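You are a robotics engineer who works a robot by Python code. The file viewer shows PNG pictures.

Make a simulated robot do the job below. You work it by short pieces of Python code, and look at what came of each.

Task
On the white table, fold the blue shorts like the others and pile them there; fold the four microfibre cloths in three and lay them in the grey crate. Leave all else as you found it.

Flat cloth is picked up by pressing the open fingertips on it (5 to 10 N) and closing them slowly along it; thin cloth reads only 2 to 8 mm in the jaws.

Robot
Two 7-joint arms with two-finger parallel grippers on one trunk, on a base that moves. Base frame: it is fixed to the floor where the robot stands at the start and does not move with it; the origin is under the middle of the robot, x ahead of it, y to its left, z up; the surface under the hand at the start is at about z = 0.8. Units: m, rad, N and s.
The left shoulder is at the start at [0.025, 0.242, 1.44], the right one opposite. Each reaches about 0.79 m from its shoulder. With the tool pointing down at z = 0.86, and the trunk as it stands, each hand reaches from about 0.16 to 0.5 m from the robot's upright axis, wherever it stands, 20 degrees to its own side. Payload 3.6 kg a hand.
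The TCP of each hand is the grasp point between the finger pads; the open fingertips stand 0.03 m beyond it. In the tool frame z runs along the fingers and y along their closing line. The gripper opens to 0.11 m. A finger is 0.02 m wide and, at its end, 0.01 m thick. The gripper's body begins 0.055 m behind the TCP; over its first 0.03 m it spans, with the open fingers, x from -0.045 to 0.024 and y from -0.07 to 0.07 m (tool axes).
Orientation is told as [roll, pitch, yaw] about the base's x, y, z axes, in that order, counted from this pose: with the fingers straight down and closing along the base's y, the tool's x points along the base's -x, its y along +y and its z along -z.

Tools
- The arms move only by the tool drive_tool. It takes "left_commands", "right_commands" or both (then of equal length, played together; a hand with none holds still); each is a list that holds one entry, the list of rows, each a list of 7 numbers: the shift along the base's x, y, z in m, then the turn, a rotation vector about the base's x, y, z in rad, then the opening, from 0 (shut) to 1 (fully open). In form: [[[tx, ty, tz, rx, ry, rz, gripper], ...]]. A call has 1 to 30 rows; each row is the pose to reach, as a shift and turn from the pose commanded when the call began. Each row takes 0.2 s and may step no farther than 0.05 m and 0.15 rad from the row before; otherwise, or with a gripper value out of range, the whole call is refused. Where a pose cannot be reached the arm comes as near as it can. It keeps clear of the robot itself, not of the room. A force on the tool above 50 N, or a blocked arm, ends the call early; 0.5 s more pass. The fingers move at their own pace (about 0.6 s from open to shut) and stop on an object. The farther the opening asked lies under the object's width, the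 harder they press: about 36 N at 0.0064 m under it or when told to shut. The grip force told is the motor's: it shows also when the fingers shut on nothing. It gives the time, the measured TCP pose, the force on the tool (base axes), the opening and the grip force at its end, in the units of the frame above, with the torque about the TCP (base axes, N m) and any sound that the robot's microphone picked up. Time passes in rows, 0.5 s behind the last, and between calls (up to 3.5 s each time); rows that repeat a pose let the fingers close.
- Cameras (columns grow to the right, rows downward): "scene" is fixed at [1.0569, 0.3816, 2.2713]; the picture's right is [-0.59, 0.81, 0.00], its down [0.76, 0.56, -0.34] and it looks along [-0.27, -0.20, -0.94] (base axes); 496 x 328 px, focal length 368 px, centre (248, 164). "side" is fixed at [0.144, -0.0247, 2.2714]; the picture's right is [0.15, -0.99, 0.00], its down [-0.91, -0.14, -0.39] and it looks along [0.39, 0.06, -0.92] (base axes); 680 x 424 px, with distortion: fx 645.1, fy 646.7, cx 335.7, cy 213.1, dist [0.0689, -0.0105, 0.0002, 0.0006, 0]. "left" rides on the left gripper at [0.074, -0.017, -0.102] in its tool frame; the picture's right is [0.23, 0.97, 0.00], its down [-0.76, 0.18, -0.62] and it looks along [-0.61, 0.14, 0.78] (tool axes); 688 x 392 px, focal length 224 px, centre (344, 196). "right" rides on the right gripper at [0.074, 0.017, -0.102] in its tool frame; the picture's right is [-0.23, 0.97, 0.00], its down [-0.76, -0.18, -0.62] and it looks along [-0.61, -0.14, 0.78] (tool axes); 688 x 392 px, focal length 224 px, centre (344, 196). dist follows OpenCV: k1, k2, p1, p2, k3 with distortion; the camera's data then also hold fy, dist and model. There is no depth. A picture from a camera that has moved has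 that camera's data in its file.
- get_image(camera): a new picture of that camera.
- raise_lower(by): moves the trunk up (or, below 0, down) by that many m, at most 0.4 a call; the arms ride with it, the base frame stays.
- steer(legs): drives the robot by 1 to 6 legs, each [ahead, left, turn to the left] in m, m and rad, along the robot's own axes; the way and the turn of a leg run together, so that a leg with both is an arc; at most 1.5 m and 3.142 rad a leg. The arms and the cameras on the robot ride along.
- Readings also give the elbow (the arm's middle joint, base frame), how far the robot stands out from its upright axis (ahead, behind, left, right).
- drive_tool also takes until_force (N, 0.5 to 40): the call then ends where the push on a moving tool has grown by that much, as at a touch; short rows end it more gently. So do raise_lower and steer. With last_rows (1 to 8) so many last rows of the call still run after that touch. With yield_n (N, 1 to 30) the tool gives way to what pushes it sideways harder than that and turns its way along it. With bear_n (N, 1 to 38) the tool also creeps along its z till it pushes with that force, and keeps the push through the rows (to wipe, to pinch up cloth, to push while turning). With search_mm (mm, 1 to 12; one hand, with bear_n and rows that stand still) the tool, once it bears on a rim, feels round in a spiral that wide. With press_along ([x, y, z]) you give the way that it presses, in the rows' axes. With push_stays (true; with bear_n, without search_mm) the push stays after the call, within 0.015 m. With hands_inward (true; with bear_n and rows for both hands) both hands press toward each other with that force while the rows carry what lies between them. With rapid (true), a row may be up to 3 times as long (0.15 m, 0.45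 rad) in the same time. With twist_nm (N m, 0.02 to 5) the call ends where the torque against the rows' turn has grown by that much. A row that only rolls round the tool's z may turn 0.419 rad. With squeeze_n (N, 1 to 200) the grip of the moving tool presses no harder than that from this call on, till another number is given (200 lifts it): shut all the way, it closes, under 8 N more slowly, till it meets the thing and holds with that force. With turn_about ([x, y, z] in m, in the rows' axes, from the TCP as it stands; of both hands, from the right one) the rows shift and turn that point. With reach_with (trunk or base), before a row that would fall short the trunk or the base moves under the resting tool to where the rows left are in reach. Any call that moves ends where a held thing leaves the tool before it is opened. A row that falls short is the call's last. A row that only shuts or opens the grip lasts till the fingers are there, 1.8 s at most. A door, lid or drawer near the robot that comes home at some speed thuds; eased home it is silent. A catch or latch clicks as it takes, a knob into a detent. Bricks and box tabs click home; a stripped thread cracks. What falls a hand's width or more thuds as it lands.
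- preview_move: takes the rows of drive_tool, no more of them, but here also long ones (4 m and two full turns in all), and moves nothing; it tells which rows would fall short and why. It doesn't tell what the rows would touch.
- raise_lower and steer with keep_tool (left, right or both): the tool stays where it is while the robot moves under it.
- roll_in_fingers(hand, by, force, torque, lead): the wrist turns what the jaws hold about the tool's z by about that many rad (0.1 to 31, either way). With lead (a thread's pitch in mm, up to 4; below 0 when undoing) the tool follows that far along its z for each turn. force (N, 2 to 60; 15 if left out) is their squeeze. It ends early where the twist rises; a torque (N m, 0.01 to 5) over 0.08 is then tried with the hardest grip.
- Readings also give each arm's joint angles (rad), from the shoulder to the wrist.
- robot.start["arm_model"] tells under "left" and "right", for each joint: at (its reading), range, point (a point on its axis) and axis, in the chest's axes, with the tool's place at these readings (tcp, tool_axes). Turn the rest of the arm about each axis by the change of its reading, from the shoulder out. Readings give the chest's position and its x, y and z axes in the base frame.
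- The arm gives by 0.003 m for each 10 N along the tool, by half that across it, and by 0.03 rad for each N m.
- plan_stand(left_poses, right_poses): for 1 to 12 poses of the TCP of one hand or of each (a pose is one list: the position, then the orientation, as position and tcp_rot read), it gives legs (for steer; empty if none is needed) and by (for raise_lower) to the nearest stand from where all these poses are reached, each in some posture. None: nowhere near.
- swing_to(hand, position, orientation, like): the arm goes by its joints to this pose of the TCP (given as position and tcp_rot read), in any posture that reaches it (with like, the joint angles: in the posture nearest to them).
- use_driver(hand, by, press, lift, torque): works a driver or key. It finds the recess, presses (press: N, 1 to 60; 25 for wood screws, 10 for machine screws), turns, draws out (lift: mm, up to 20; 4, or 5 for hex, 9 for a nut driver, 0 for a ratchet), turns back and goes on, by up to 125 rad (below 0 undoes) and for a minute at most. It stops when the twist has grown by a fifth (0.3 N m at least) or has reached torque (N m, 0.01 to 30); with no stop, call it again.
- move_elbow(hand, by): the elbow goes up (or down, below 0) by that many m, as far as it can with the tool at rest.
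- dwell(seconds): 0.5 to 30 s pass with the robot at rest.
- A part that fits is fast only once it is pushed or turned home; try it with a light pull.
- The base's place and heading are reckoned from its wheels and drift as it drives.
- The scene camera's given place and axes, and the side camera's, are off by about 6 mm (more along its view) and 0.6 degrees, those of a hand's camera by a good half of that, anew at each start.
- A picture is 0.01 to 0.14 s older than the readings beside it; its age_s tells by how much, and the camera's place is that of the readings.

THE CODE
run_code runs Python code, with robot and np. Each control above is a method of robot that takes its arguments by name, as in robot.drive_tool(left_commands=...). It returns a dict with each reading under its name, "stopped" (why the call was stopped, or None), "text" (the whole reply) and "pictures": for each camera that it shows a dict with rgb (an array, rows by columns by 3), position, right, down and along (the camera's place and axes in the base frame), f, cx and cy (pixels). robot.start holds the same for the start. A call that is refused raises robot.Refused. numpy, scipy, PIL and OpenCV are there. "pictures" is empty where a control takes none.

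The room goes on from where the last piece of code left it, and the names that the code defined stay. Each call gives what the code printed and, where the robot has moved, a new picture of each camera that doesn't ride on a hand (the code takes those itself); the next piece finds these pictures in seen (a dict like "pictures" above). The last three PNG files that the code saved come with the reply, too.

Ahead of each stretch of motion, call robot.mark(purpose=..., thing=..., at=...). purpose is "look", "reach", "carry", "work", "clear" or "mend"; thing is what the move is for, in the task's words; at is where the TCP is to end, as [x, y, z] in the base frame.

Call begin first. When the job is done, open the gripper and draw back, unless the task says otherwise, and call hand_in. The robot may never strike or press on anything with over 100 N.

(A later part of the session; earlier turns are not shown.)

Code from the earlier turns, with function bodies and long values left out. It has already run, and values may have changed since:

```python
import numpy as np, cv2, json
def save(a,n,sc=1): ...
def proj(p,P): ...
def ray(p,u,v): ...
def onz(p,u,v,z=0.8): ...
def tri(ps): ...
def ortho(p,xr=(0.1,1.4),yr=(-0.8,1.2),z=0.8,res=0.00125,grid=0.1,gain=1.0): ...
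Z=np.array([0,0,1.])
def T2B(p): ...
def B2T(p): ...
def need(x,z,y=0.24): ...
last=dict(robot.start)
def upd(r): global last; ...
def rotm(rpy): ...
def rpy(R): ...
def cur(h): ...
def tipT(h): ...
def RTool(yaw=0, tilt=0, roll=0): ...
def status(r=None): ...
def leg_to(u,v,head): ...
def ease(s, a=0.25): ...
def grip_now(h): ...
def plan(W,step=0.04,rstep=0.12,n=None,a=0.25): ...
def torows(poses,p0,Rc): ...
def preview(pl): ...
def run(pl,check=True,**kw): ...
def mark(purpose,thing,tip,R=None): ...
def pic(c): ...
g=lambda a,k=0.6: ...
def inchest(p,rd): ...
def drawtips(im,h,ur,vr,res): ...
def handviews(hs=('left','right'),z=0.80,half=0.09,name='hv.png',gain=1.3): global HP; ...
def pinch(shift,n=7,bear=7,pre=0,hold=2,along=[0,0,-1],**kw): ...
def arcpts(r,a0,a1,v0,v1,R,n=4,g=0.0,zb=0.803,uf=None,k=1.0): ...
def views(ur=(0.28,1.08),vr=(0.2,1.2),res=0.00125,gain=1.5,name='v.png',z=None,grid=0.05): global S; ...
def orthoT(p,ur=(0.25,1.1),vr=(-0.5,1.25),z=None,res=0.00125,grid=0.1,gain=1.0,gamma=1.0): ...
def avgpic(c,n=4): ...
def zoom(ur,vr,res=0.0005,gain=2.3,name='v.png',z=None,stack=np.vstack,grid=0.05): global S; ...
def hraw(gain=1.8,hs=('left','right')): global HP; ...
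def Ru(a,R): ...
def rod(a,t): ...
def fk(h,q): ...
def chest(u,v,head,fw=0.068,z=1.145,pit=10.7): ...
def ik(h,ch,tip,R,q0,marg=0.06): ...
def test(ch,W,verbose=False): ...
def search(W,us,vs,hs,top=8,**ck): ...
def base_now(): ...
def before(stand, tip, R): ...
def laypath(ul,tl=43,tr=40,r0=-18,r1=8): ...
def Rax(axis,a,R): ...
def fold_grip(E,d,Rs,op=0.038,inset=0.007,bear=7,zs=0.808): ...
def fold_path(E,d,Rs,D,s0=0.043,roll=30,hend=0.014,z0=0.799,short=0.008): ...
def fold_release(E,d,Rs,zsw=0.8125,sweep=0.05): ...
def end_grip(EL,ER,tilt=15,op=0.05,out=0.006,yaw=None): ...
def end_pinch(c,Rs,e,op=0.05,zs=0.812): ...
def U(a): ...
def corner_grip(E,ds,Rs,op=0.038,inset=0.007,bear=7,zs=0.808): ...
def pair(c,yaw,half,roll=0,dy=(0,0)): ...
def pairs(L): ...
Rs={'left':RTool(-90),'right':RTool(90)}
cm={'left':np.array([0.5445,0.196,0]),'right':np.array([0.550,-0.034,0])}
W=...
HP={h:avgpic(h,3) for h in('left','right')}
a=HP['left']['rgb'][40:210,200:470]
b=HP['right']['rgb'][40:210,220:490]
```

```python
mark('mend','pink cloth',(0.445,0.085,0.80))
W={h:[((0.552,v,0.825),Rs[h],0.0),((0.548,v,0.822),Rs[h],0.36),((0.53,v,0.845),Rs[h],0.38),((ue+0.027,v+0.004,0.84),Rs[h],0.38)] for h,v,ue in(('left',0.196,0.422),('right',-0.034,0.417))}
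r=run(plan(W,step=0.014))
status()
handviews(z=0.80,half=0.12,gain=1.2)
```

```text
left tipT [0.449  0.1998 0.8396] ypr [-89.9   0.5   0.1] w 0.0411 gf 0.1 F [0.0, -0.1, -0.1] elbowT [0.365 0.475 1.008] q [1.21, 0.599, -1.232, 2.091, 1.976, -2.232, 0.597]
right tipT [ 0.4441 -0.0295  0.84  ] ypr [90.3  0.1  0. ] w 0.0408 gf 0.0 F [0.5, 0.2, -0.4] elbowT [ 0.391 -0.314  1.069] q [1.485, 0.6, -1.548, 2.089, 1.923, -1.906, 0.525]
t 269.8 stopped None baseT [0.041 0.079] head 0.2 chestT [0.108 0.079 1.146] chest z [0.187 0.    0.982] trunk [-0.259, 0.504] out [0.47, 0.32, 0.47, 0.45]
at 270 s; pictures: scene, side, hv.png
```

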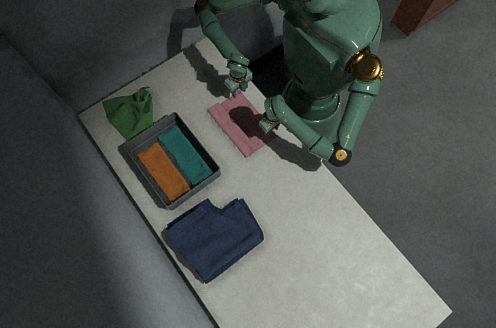

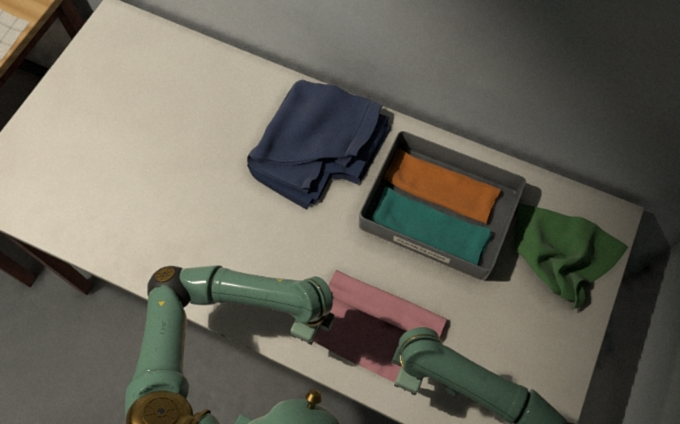

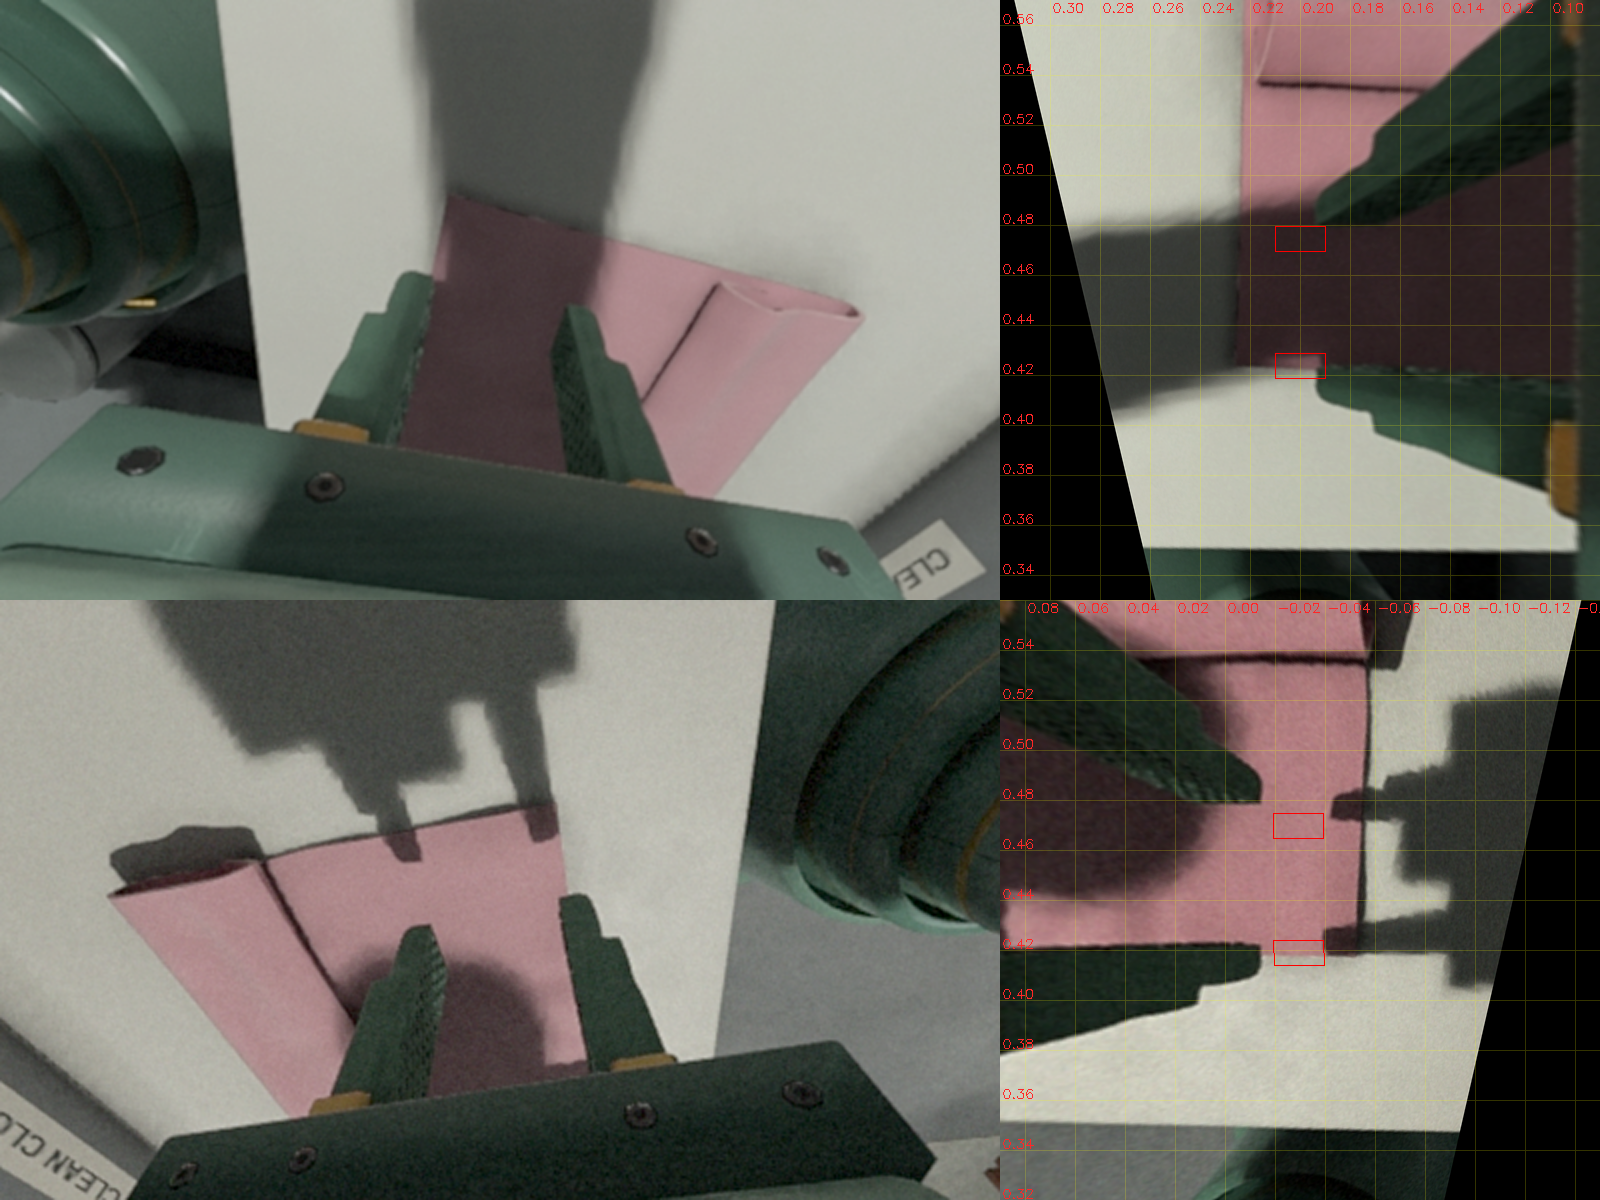

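```python
E={'left':(0.423,0.202),'right':(0.418,-0.030)}
r=fold_grip(E,(1.,0.),Rs,zs=0.809)
if r and min(last[h+'_width'] for h in E)>0.002:
    W=pairs([((0.475,0.086,0.83),-1,0.116),((0.54,0.084,0.92),0,0.116),((0.60,0.082,1.02),0,0.116),((0.64,0.08,1.07),0,0.116)])
    r=run(plan(W,step=0.022,rstep=0.09))
status()
HP={h:avgpic(h,2) for h in('left','right')}
a=HP['left']['rgb'][20:210,220:470];b=HP['right']['rgb'][20:210,220:470]
save(np.hstack([np.clip(a*1.4,0,255),np.clip(b*1.7,0,255)]),'hands.png',3)
S={c:avgpic(c,3) for c in('side','scene')}
save(np.clip(S['side']['rgb'][150:400,250:550]*1.5,0,255),'side.png',4)
```

```text
{'left': (0.006, 4.0, np.float64(0.7981)), 'right': (0.0078, 9.4, np.float64(0.7989))} []
left tipT [0.6416 0.1963 1.0669] ypr [-89.7  -0.3  -0. ] w 0.0039 gf 35.9 F [-0.3, -0.2, -0.2] elbowT [0.432 0.371 1.19 ] q [1.881, 0.248, -1.262, 1.051, 2.485, -2.498, 0.225]
right tipT [ 0.6413 -0.0363  1.0668] ypr [90.1 -0.2 -0.2] w 0.0039 gf 36.0 F [0.1, 0.1, -0.6] elbowT [ 0.428 -0.218  1.211] q [1.97, 0.271, -1.443, 1.058, 2.506, -2.313, 0.089]
t 278.3 stopped None baseT [0.041 0.079] head 0.2 chestT [0.108 0.079 1.146] chest z [0.187 0.    0.982] trunk [-0.259, 0.504] out [0.66, 0.32, 0.37, 0.37]
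at 280 s; pictures: scene, side, hands.png, side.png
```

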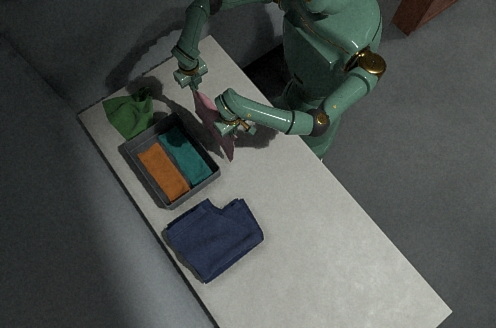

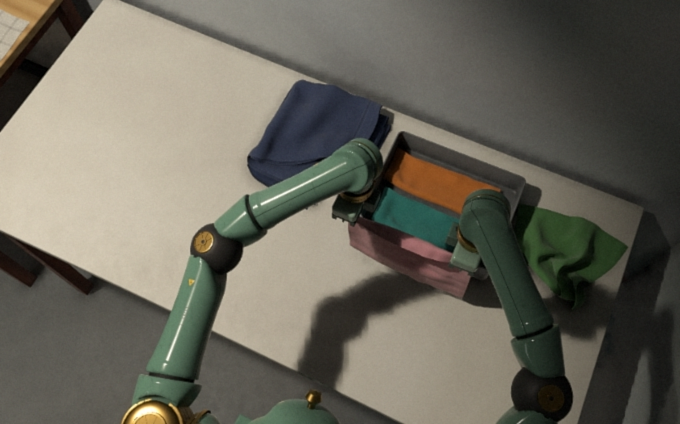

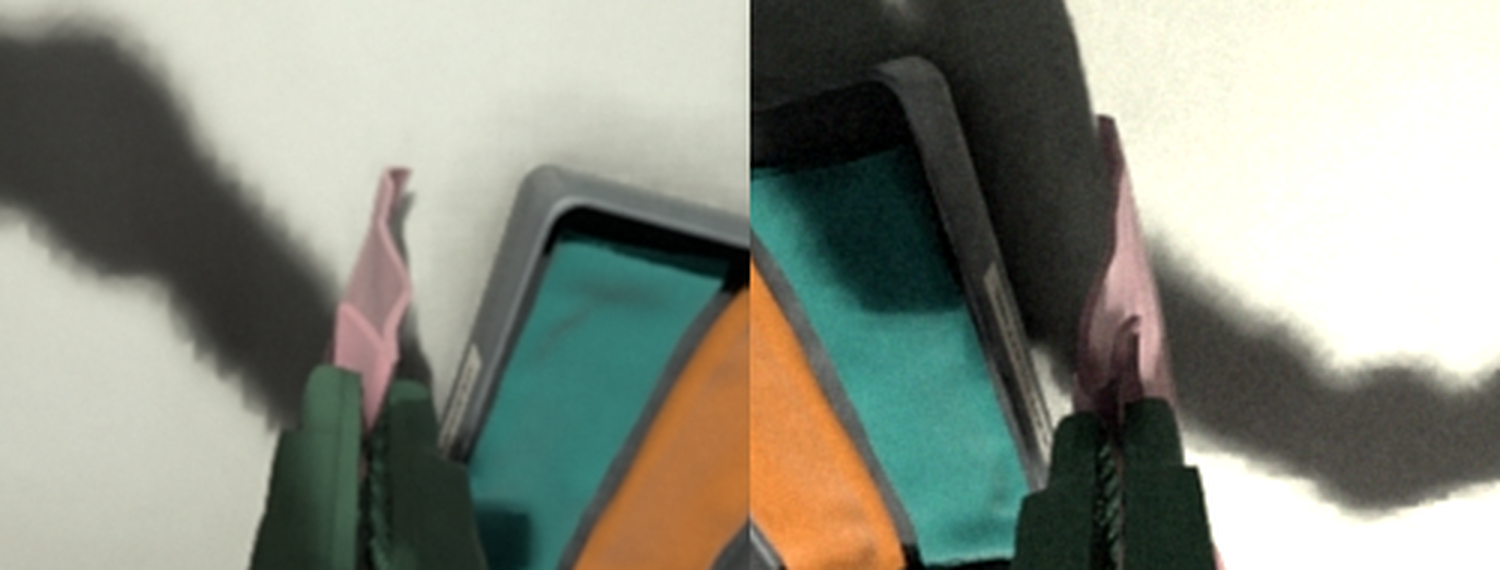

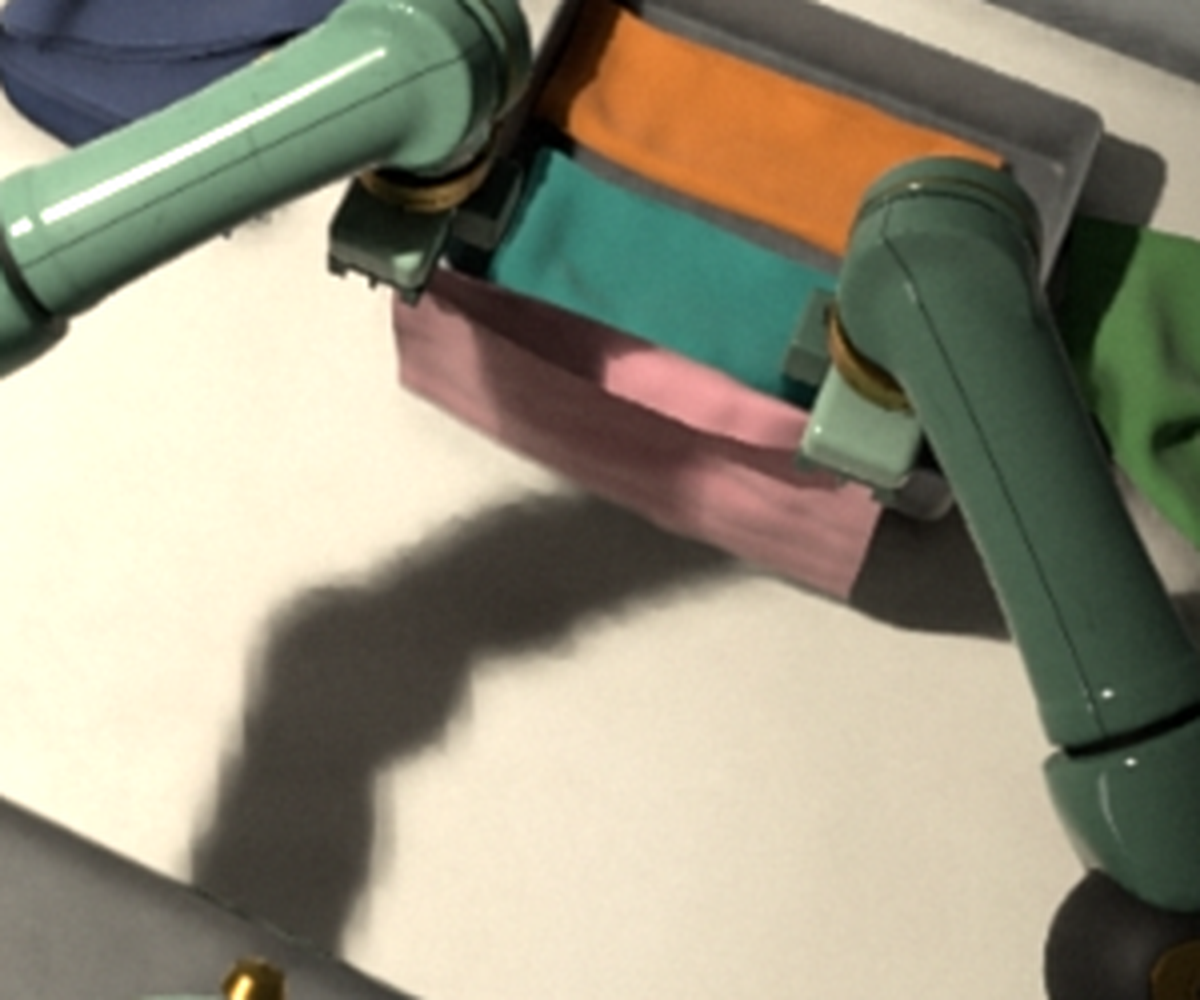

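```python
save(np.clip(S['scene']['rgb'][80:180,170:270]*1.8,0,255),'scene.png',10)
X,e=tri([(S['side'],350.2,245.8),(HP['left'],220+400/3,20+168/3)]);print(B2T(X),e)
X,e=tri([(S['side'],462.5,300),(HP['right'],220+(1105-750)/3,20+118/3)]);print(B2T(X),e)
for z in (0.81,0.825,0.84,0.855):
    print(z,B2T(onz(S['side'],350.2,245.8,z)).round(3),B2T(onz(S['side'],462.5,300,z)).round(3),B2T(onz(HP['left'],220+400/3,20+168/3,z)).round(3),B2T(onz(HP['right'],220+(1105-750)/3,20+118/3,z)).round(3))
```

```text
[0.65456268 0.20489996 0.79840659] [array([ 0.6, -0.2]), array([-0.5, -0.9])]
[ 0.6375664  -0.0767187   0.82111059] [array([-2.8, -4.1]), array([ 2.5, -8.6])]
0.81 [0.649 0.204 0.81 ] [ 0.635 -0.087  0.81 ] [0.655 0.206 0.81 ] [ 0.644 -0.066  0.81 ]
0.825 [0.644 0.202 0.825] [ 0.63  -0.086  0.825] [0.654 0.208 0.825] [ 0.643 -0.068  0.825]
0.84 [0.639 0.2   0.84 ] [ 0.625 -0.085  0.84 ] [0.652 0.211 0.84 ] [ 0.643 -0.069  0.84 ]
0.855 [0.634 0.199 0.855] [ 0.62  -0.084  0.855] [0.651 0.213 0.855] [ 0.642 -0.071  0.855]
at 280 s; pictures: scene.png
```

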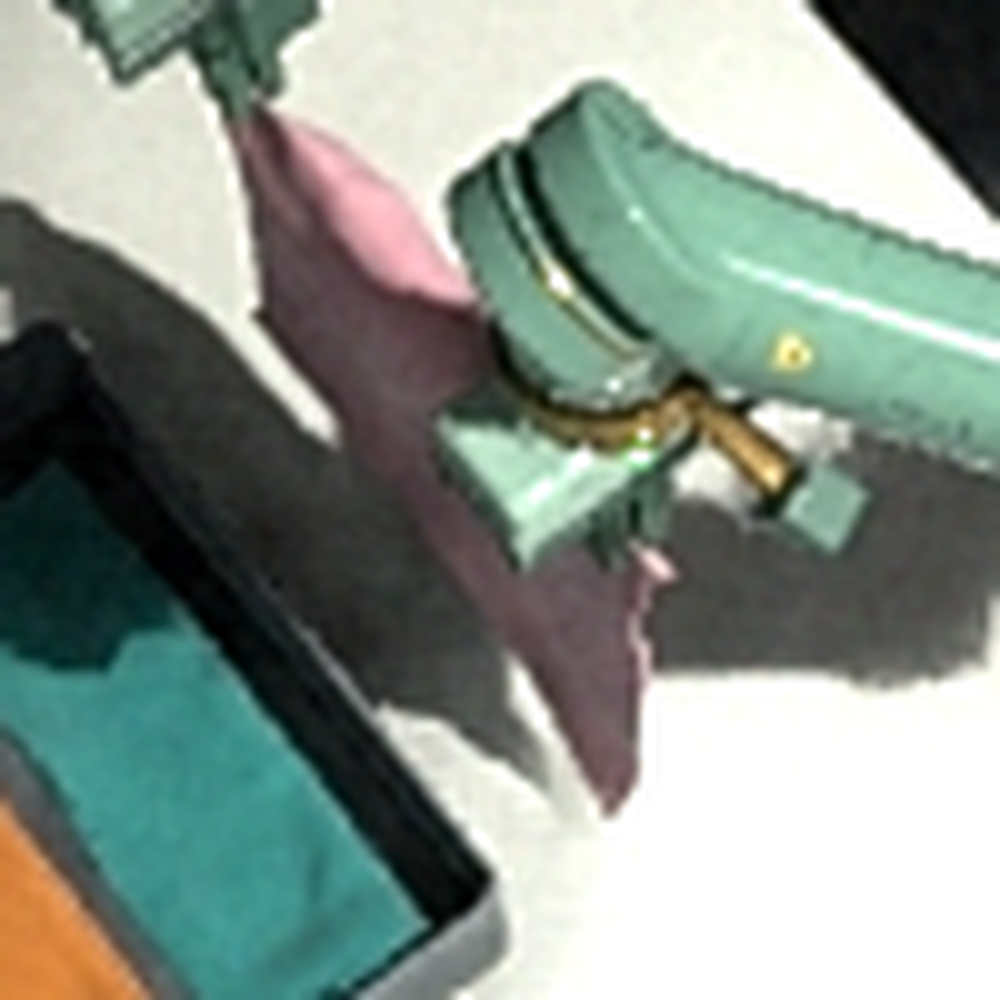

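```python
X,e=tri([(S['side'],350.2,245.8),(S['scene'],170+61.0,80+81.5)]);print(B2T(X),e)
X,e=tri([(S['side'],462.5,300),(S['scene'],170+25.7,80+31.7)]);print(B2T(X),e)
```

```text
[0.64509667 0.19836443 0.83109199] [array([ 1.8, -0.5]), array([1. , 0.2])]
[ 0.62872917 -0.0856707   0.82895688] [array([ 0.2, -0. ]), array([0.1, 0. ])]
at 280 s; pictures: none, as the robot has not moved
```

```python
mark('work','pink cloth',(0.446,0.08,0.856))
W=pairs([((0.650,0.08,1.047),0,0.116),((0.628,0.08,1.026),0,0.116),((0.578,0.08,0.985),0,0.116),((0.508,0.08,0.915),0,0.116),((0.447,0.08,0.856),0,0.116)])
r=run(plan(W,step=0.017,rstep=0.09))
status()
HP={h:avgpic(h,2) for h in('left','right')}
save(np.hstack([orthoT(HP[h],(0.38,0.74),(-0.12,0.28),z=0.799,res=0.0006,grid=0.02,gain=1.2) for h in HP]),'hv.png')
zoom((0.35,0.72),(-0.13,0.29),res=0.0006,gain=1.3,z=0.80,stack=np.hstack)
```

```text
left tipT [0.4462 0.1962 0.8568] ypr [-90.4   0.1  -0.4] w 0.0039 gf 36.0 F [-0.1, -0.6, 0.0] elbowT [0.38  0.476 1.041] q [1.353, 0.607, -1.342, 2.101, 2.025, -2.14, 0.595]
right tipT [ 0.4467 -0.0367  0.8563] ypr [89.7  0.1  0.1] w 0.0039 gf 36.6 F [0.2, 0.6, 0.2] elbowT [ 0.39  -0.321  1.08 ] q [1.52, 0.625, -1.531, 2.103, 1.977, -1.923, 0.531]
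t 284.6 stopped None baseT [0.041 0.079] head 0.2 chestT [0.108 0.079 1.146] chest z [0.187 0.    0.982] trunk [-0.259, 0.504] out [0.46, 0.32, 0.46, 0.46]
at 285 s; pictures: scene, side, hv.png, v.png
```

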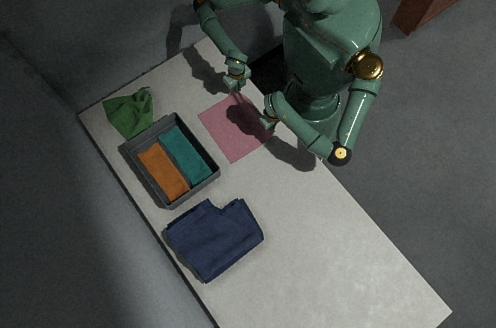

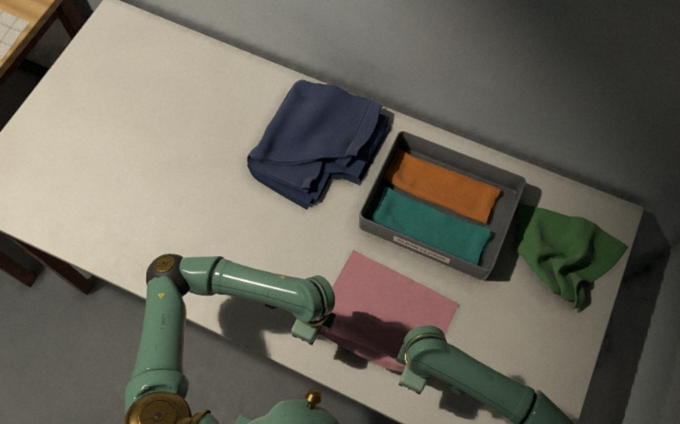

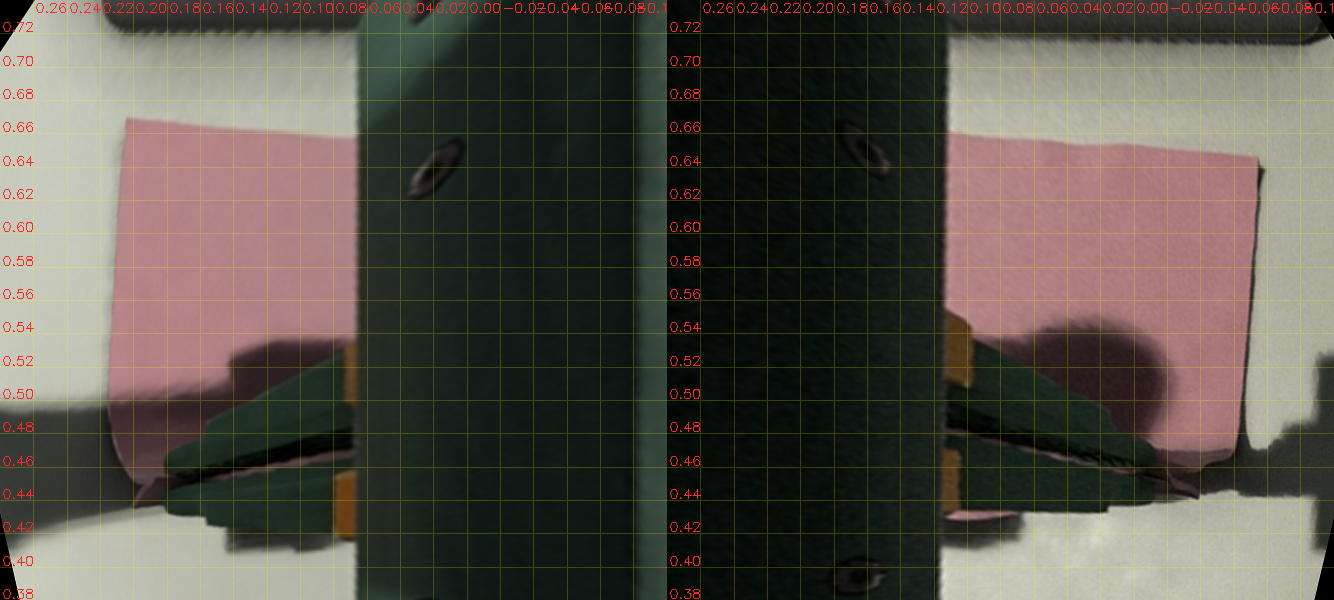

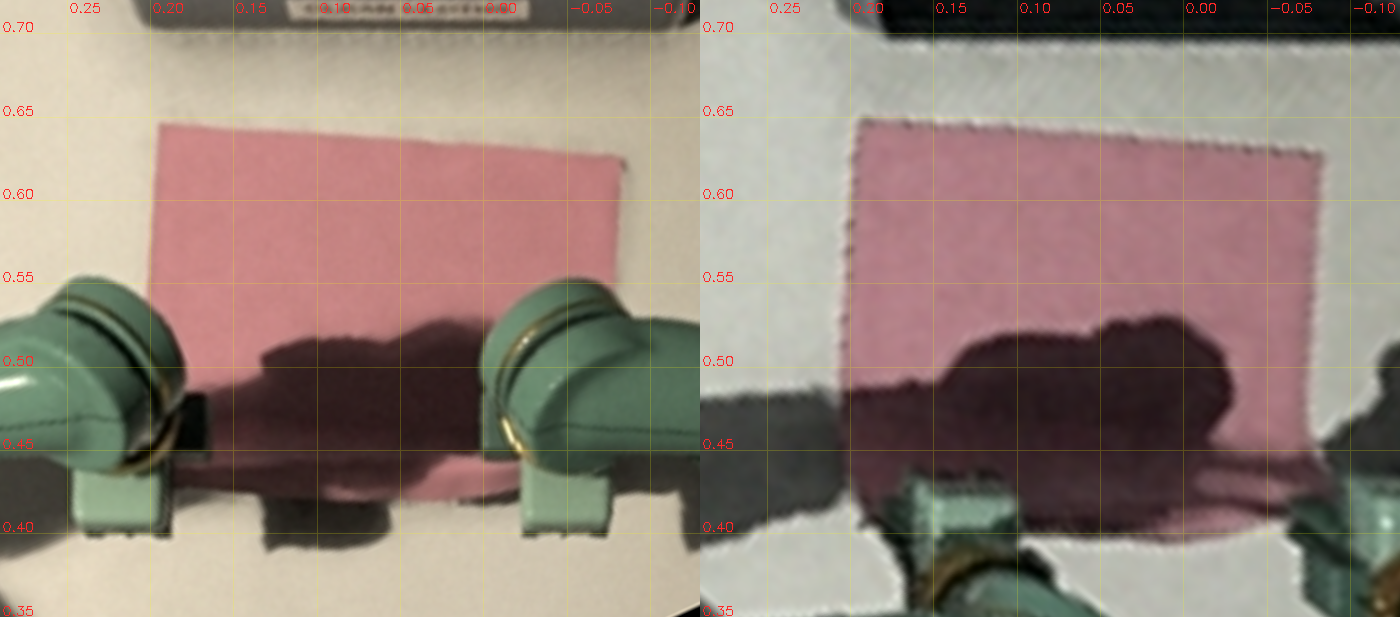

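```python
ya=-4.0;f=U(ya);e_=U(ya+90)
FL=np.array([0.665,0.205,0]);FR=np.array([0.644,-0.074,0])
Rs={'left':RTool(-90+ya),'right':RTool(90+ya)}
E={'left':(FL-0.281*f-0.0235*e_)[:2],'right':(FR-0.281*f+0.0240*e_)[:2]}
d=(f[0],f[1])
W=fold_path(E,d,Rs,0.181)
W={h:w[1:] for h,w in W.items()}
print({h:[w[0].round(3) for w in W[h]] for h in W})
r=run(plan(W,step=0.014,rstep=0.1))
status()
handviews(z=0.802,half=0.12,gain=1.2)
```

```text
{'left': [array([0.476, 0.195, 0.852]), array([0.513, 0.192, 0.813])], 'right': [array([ 0.458, -0.037,  0.852]), array([ 0.495, -0.04 ,  0.813])]}
left tipT [0.5128 0.1915 0.8121] ypr [-94.   -0.1 -29.7] w 0.0039 gf 36.0 F [-0.3, -0.4, 0.1] elbowT [0.416 0.385 1.038] q [1.396, 0.297, -1.41, 1.182, 2.475, -2.337, 0.134]
right tipT [ 0.4946 -0.0393  0.8126] ypr [86.   0.2 29.9] w 0.0039 gf 35.7 F [0.0, 0.2, -0.1] elbowT [ 0.413 -0.259  1.057] q [1.468, 0.407, -1.559, 1.328, 2.484, -2.087, 0.136]
t 286.8 stopped None baseT [0.041 0.079] head 0.2 chestT [0.108 0.079 1.146] chest z [0.187 0.    0.982] trunk [-0.259, 0.504] out [0.64, 0.32, 0.38, 0.4]
at 287 s; pictures: scene, side, hv.png
```

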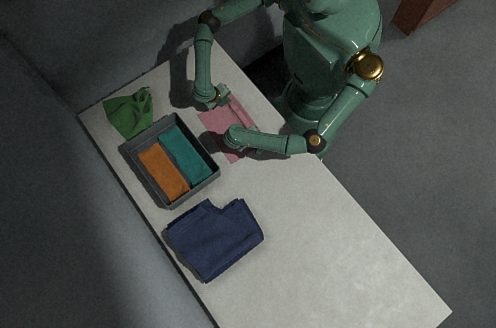

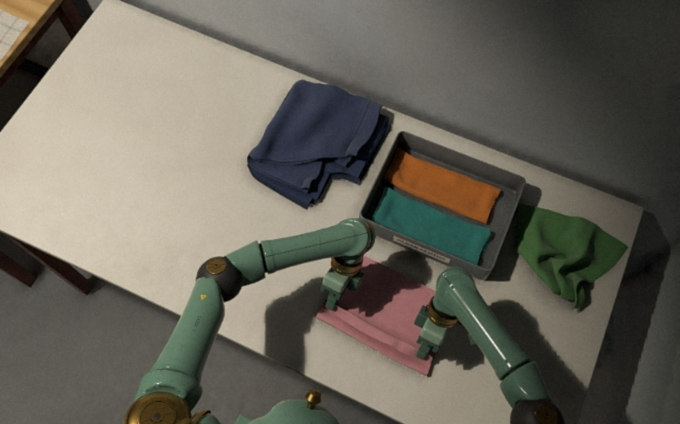

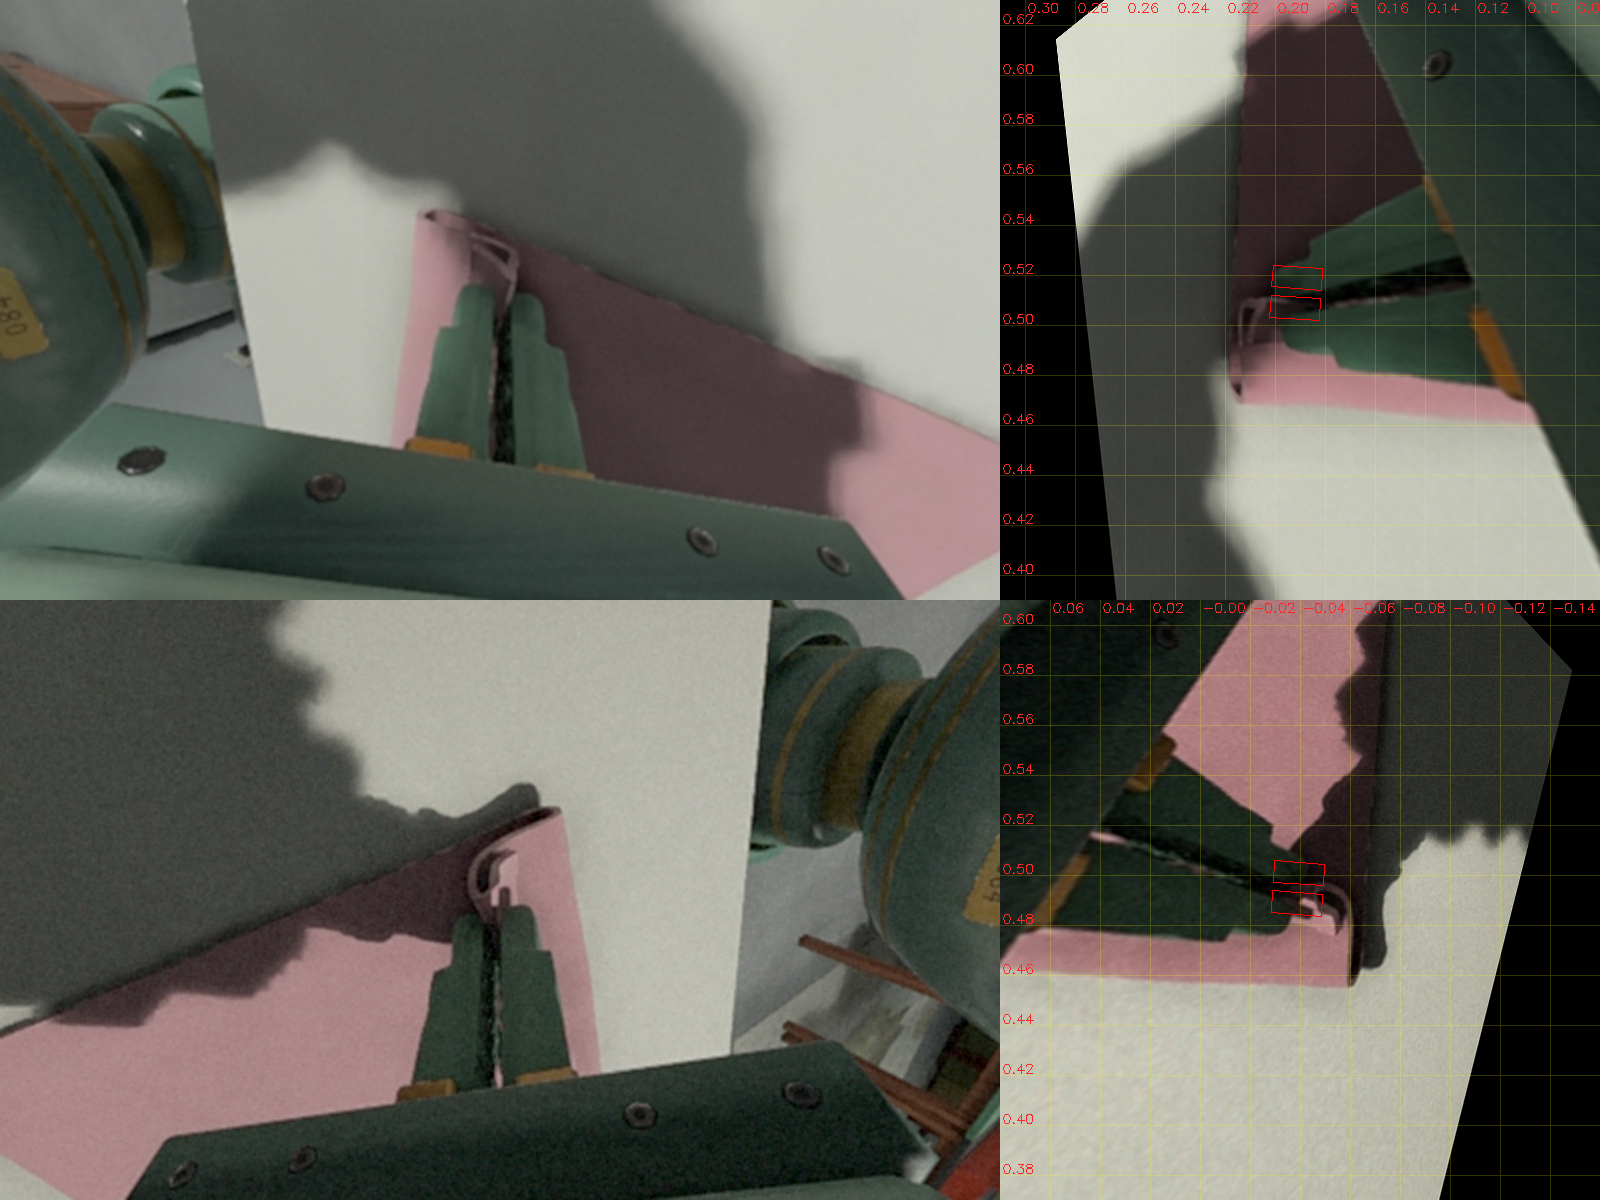

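```python
W=fold_release(E,d,Rs,zsw=0.811)
E2={'left':(FL-0.0235*e_)[:2],'right':(FR+0.024*e_)[:2]}
for h in W: W[h].append((np.array([*E2[h],0.838])-f*0.028,Rs[h],0.38))
r=run(plan(W,step=0.013,rstep=0.1))
status()
handviews(z=0.80,half=0.12,gain=1.2)
zoom((0.35,0.72),(-0.13,0.29),res=0.0006,gain=1.3,z=0.80,stack=np.hstack)
```

```text
left tipT [0.6357 0.1839 0.838 ] ypr [-93.8  -0.    0.1] w 0.0438 gf 0.0 F [-0.6, -0.3, -0.2] elbowT [0.418 0.374 1.037] q [1.375, 0.257, -1.162, 1.171, 1.815, -2.082, -0.12]
right tipT [ 0.618  -0.0482  0.8384] ypr [85.8  0.1  0.2] w 0.0432 gf 0.1 F [-0.1, -0.2, -0.2] elbowT [ 0.417 -0.257  1.071] q [1.506, 0.4, -1.428, 1.318, 1.943, -1.887, 0.01]
t 290.3 stopped None baseT [0.041 0.079] head 0.2 chestT [0.108 0.079 1.145] chest z [0.188 0.    0.982] trunk [-0.259, 0.504] out [0.65, 0.32, 0.37, 0.41]
at 290 s; pictures: scene, side, hv.png, v.png
```

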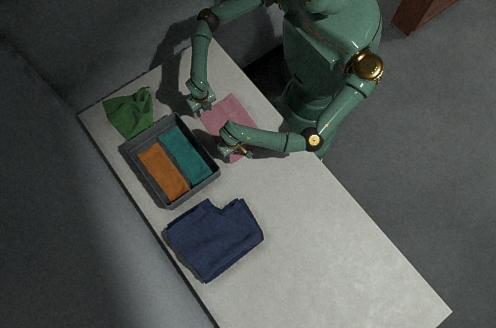

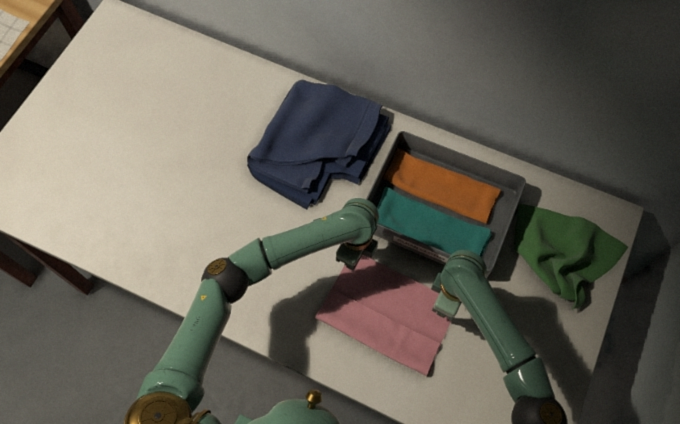

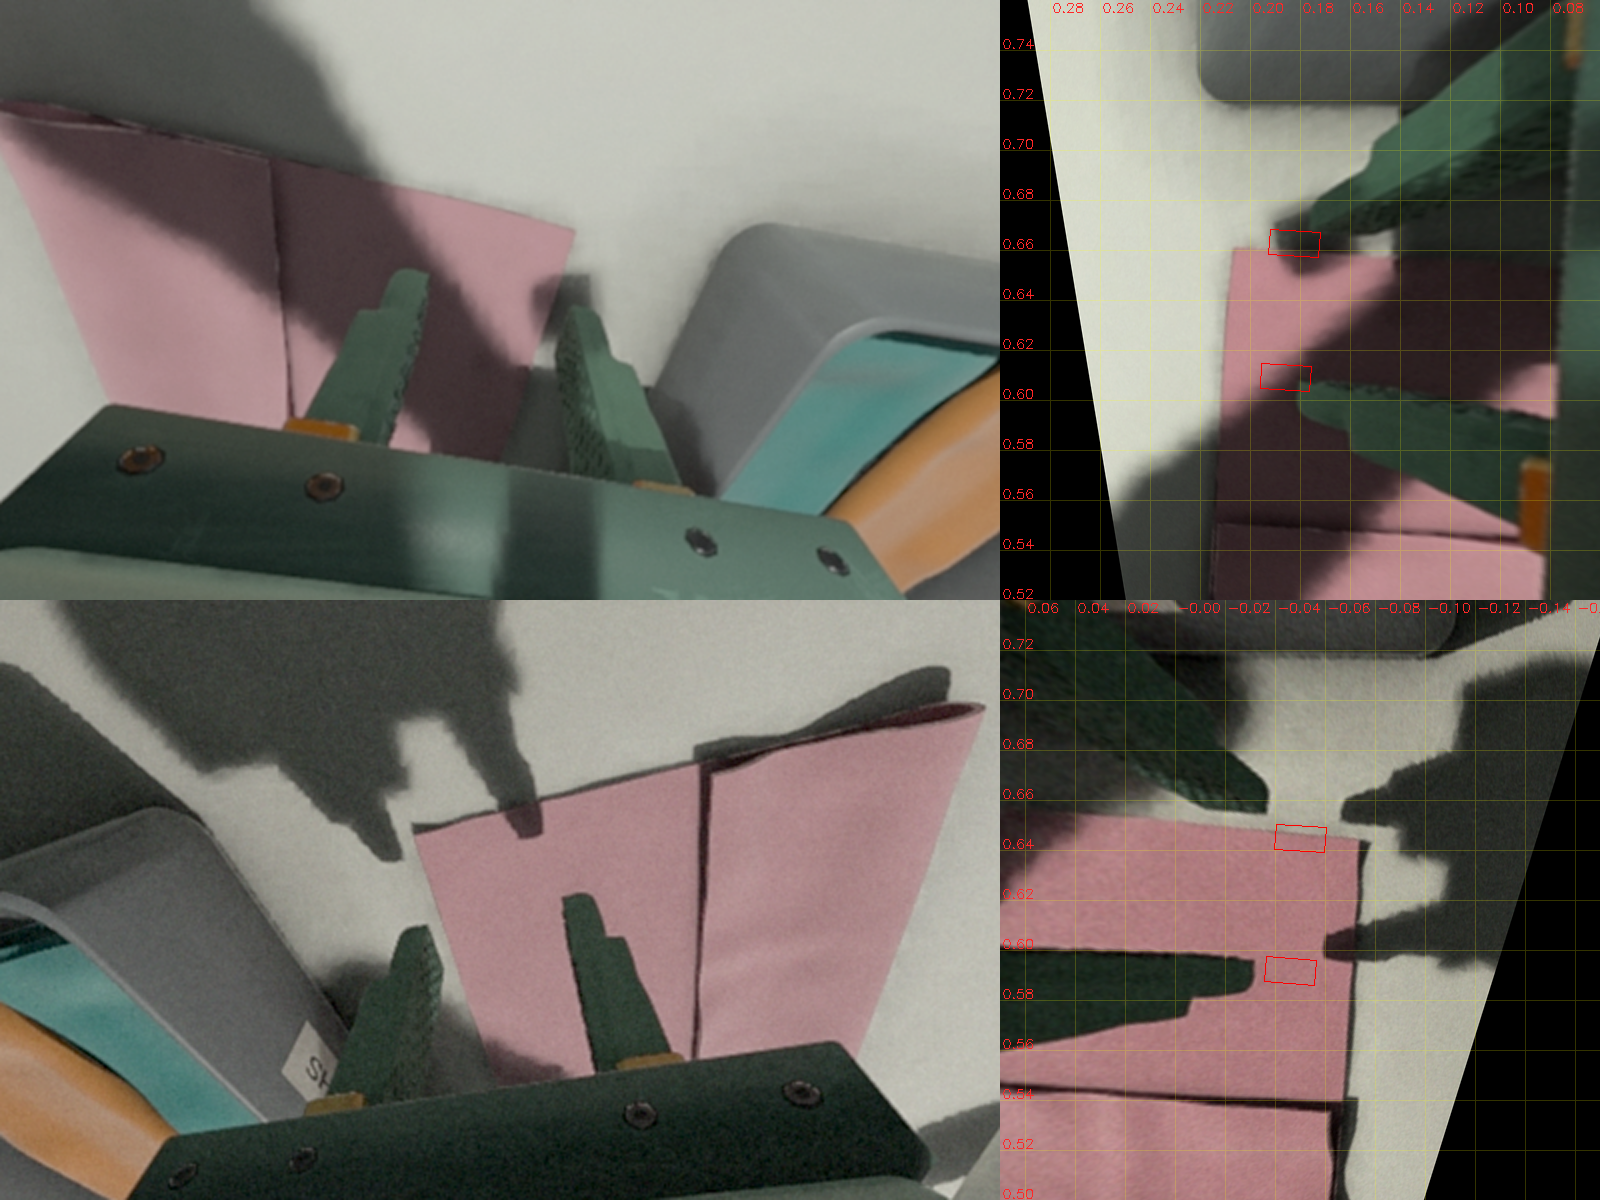

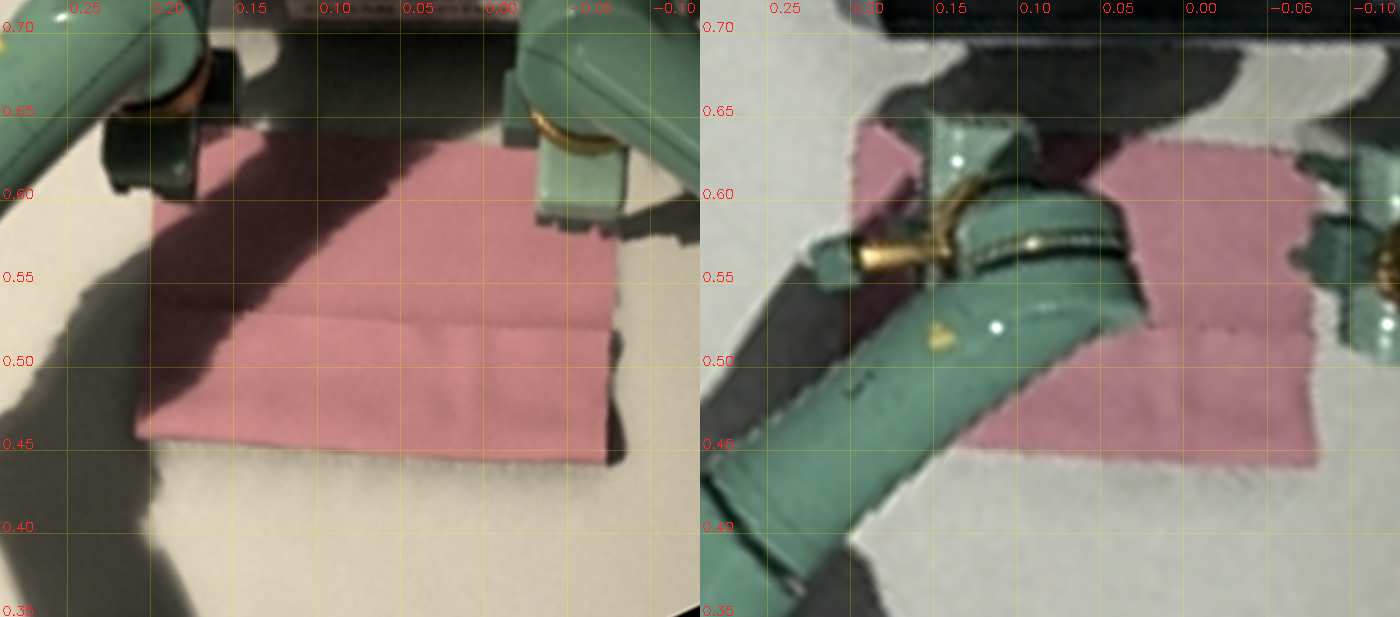

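```python
mark('reach','pink cloth',(0.62,0.068,0.80))
E={'left':(0.660,0.183),'right':(0.645,-0.049)}
ya=-3.5;f=U(ya);Rs={'left':RTool(-90+ya),'right':RTool(90+ya)}
d=(-f[0],-f[1])
r=fold_grip(E,d,Rs,zs=0.809)
if r and min(last[h+'_width'] for h in E)>0.002:
    mark('work','pink cloth',(0.505,0.076,0.818))
    r=run(plan(fold_path(E,d,Rs,0.197,hend=0.019),step=0.018,rstep=0.1))
status()
handviews(z=0.805,half=0.12,gain=1.2)
```

```text
{'left': (0.0072, 9.7, np.float64(0.799)), 'right': (0.0081, 13.2, np.float64(0.7986))} []
left tipT [0.513  0.1921 0.8138] ypr [-93.4  -0.   29.2] w 0.0042 gf 36.2 F [-1.1, -2.9, -0.2] elbowT [0.343 0.48  0.98 ] q [1.091, 0.623, -1.335, 2.169, 1.169, -1.96, 0.403]
right tipT [ 0.4982 -0.0401  0.8151] ypr [ 86.2   0.1 -29.9] w 0.0042 gf 36.2 F [1.2, 2.8, -0.1] elbowT [ 0.376 -0.321  1.036] q [1.365, 0.623, -1.662, 2.215, 1.223, -1.918, 0.749]
t 297.0 stopped None baseT [0.041 0.079] head 0.2 chestT [0.108 0.079 1.145] chest z [0.188 0.    0.982] trunk [-0.259, 0.504] out [0.48, 0.32, 0.47, 0.46]
at 297 s; pictures: scene, side, hv.png
```

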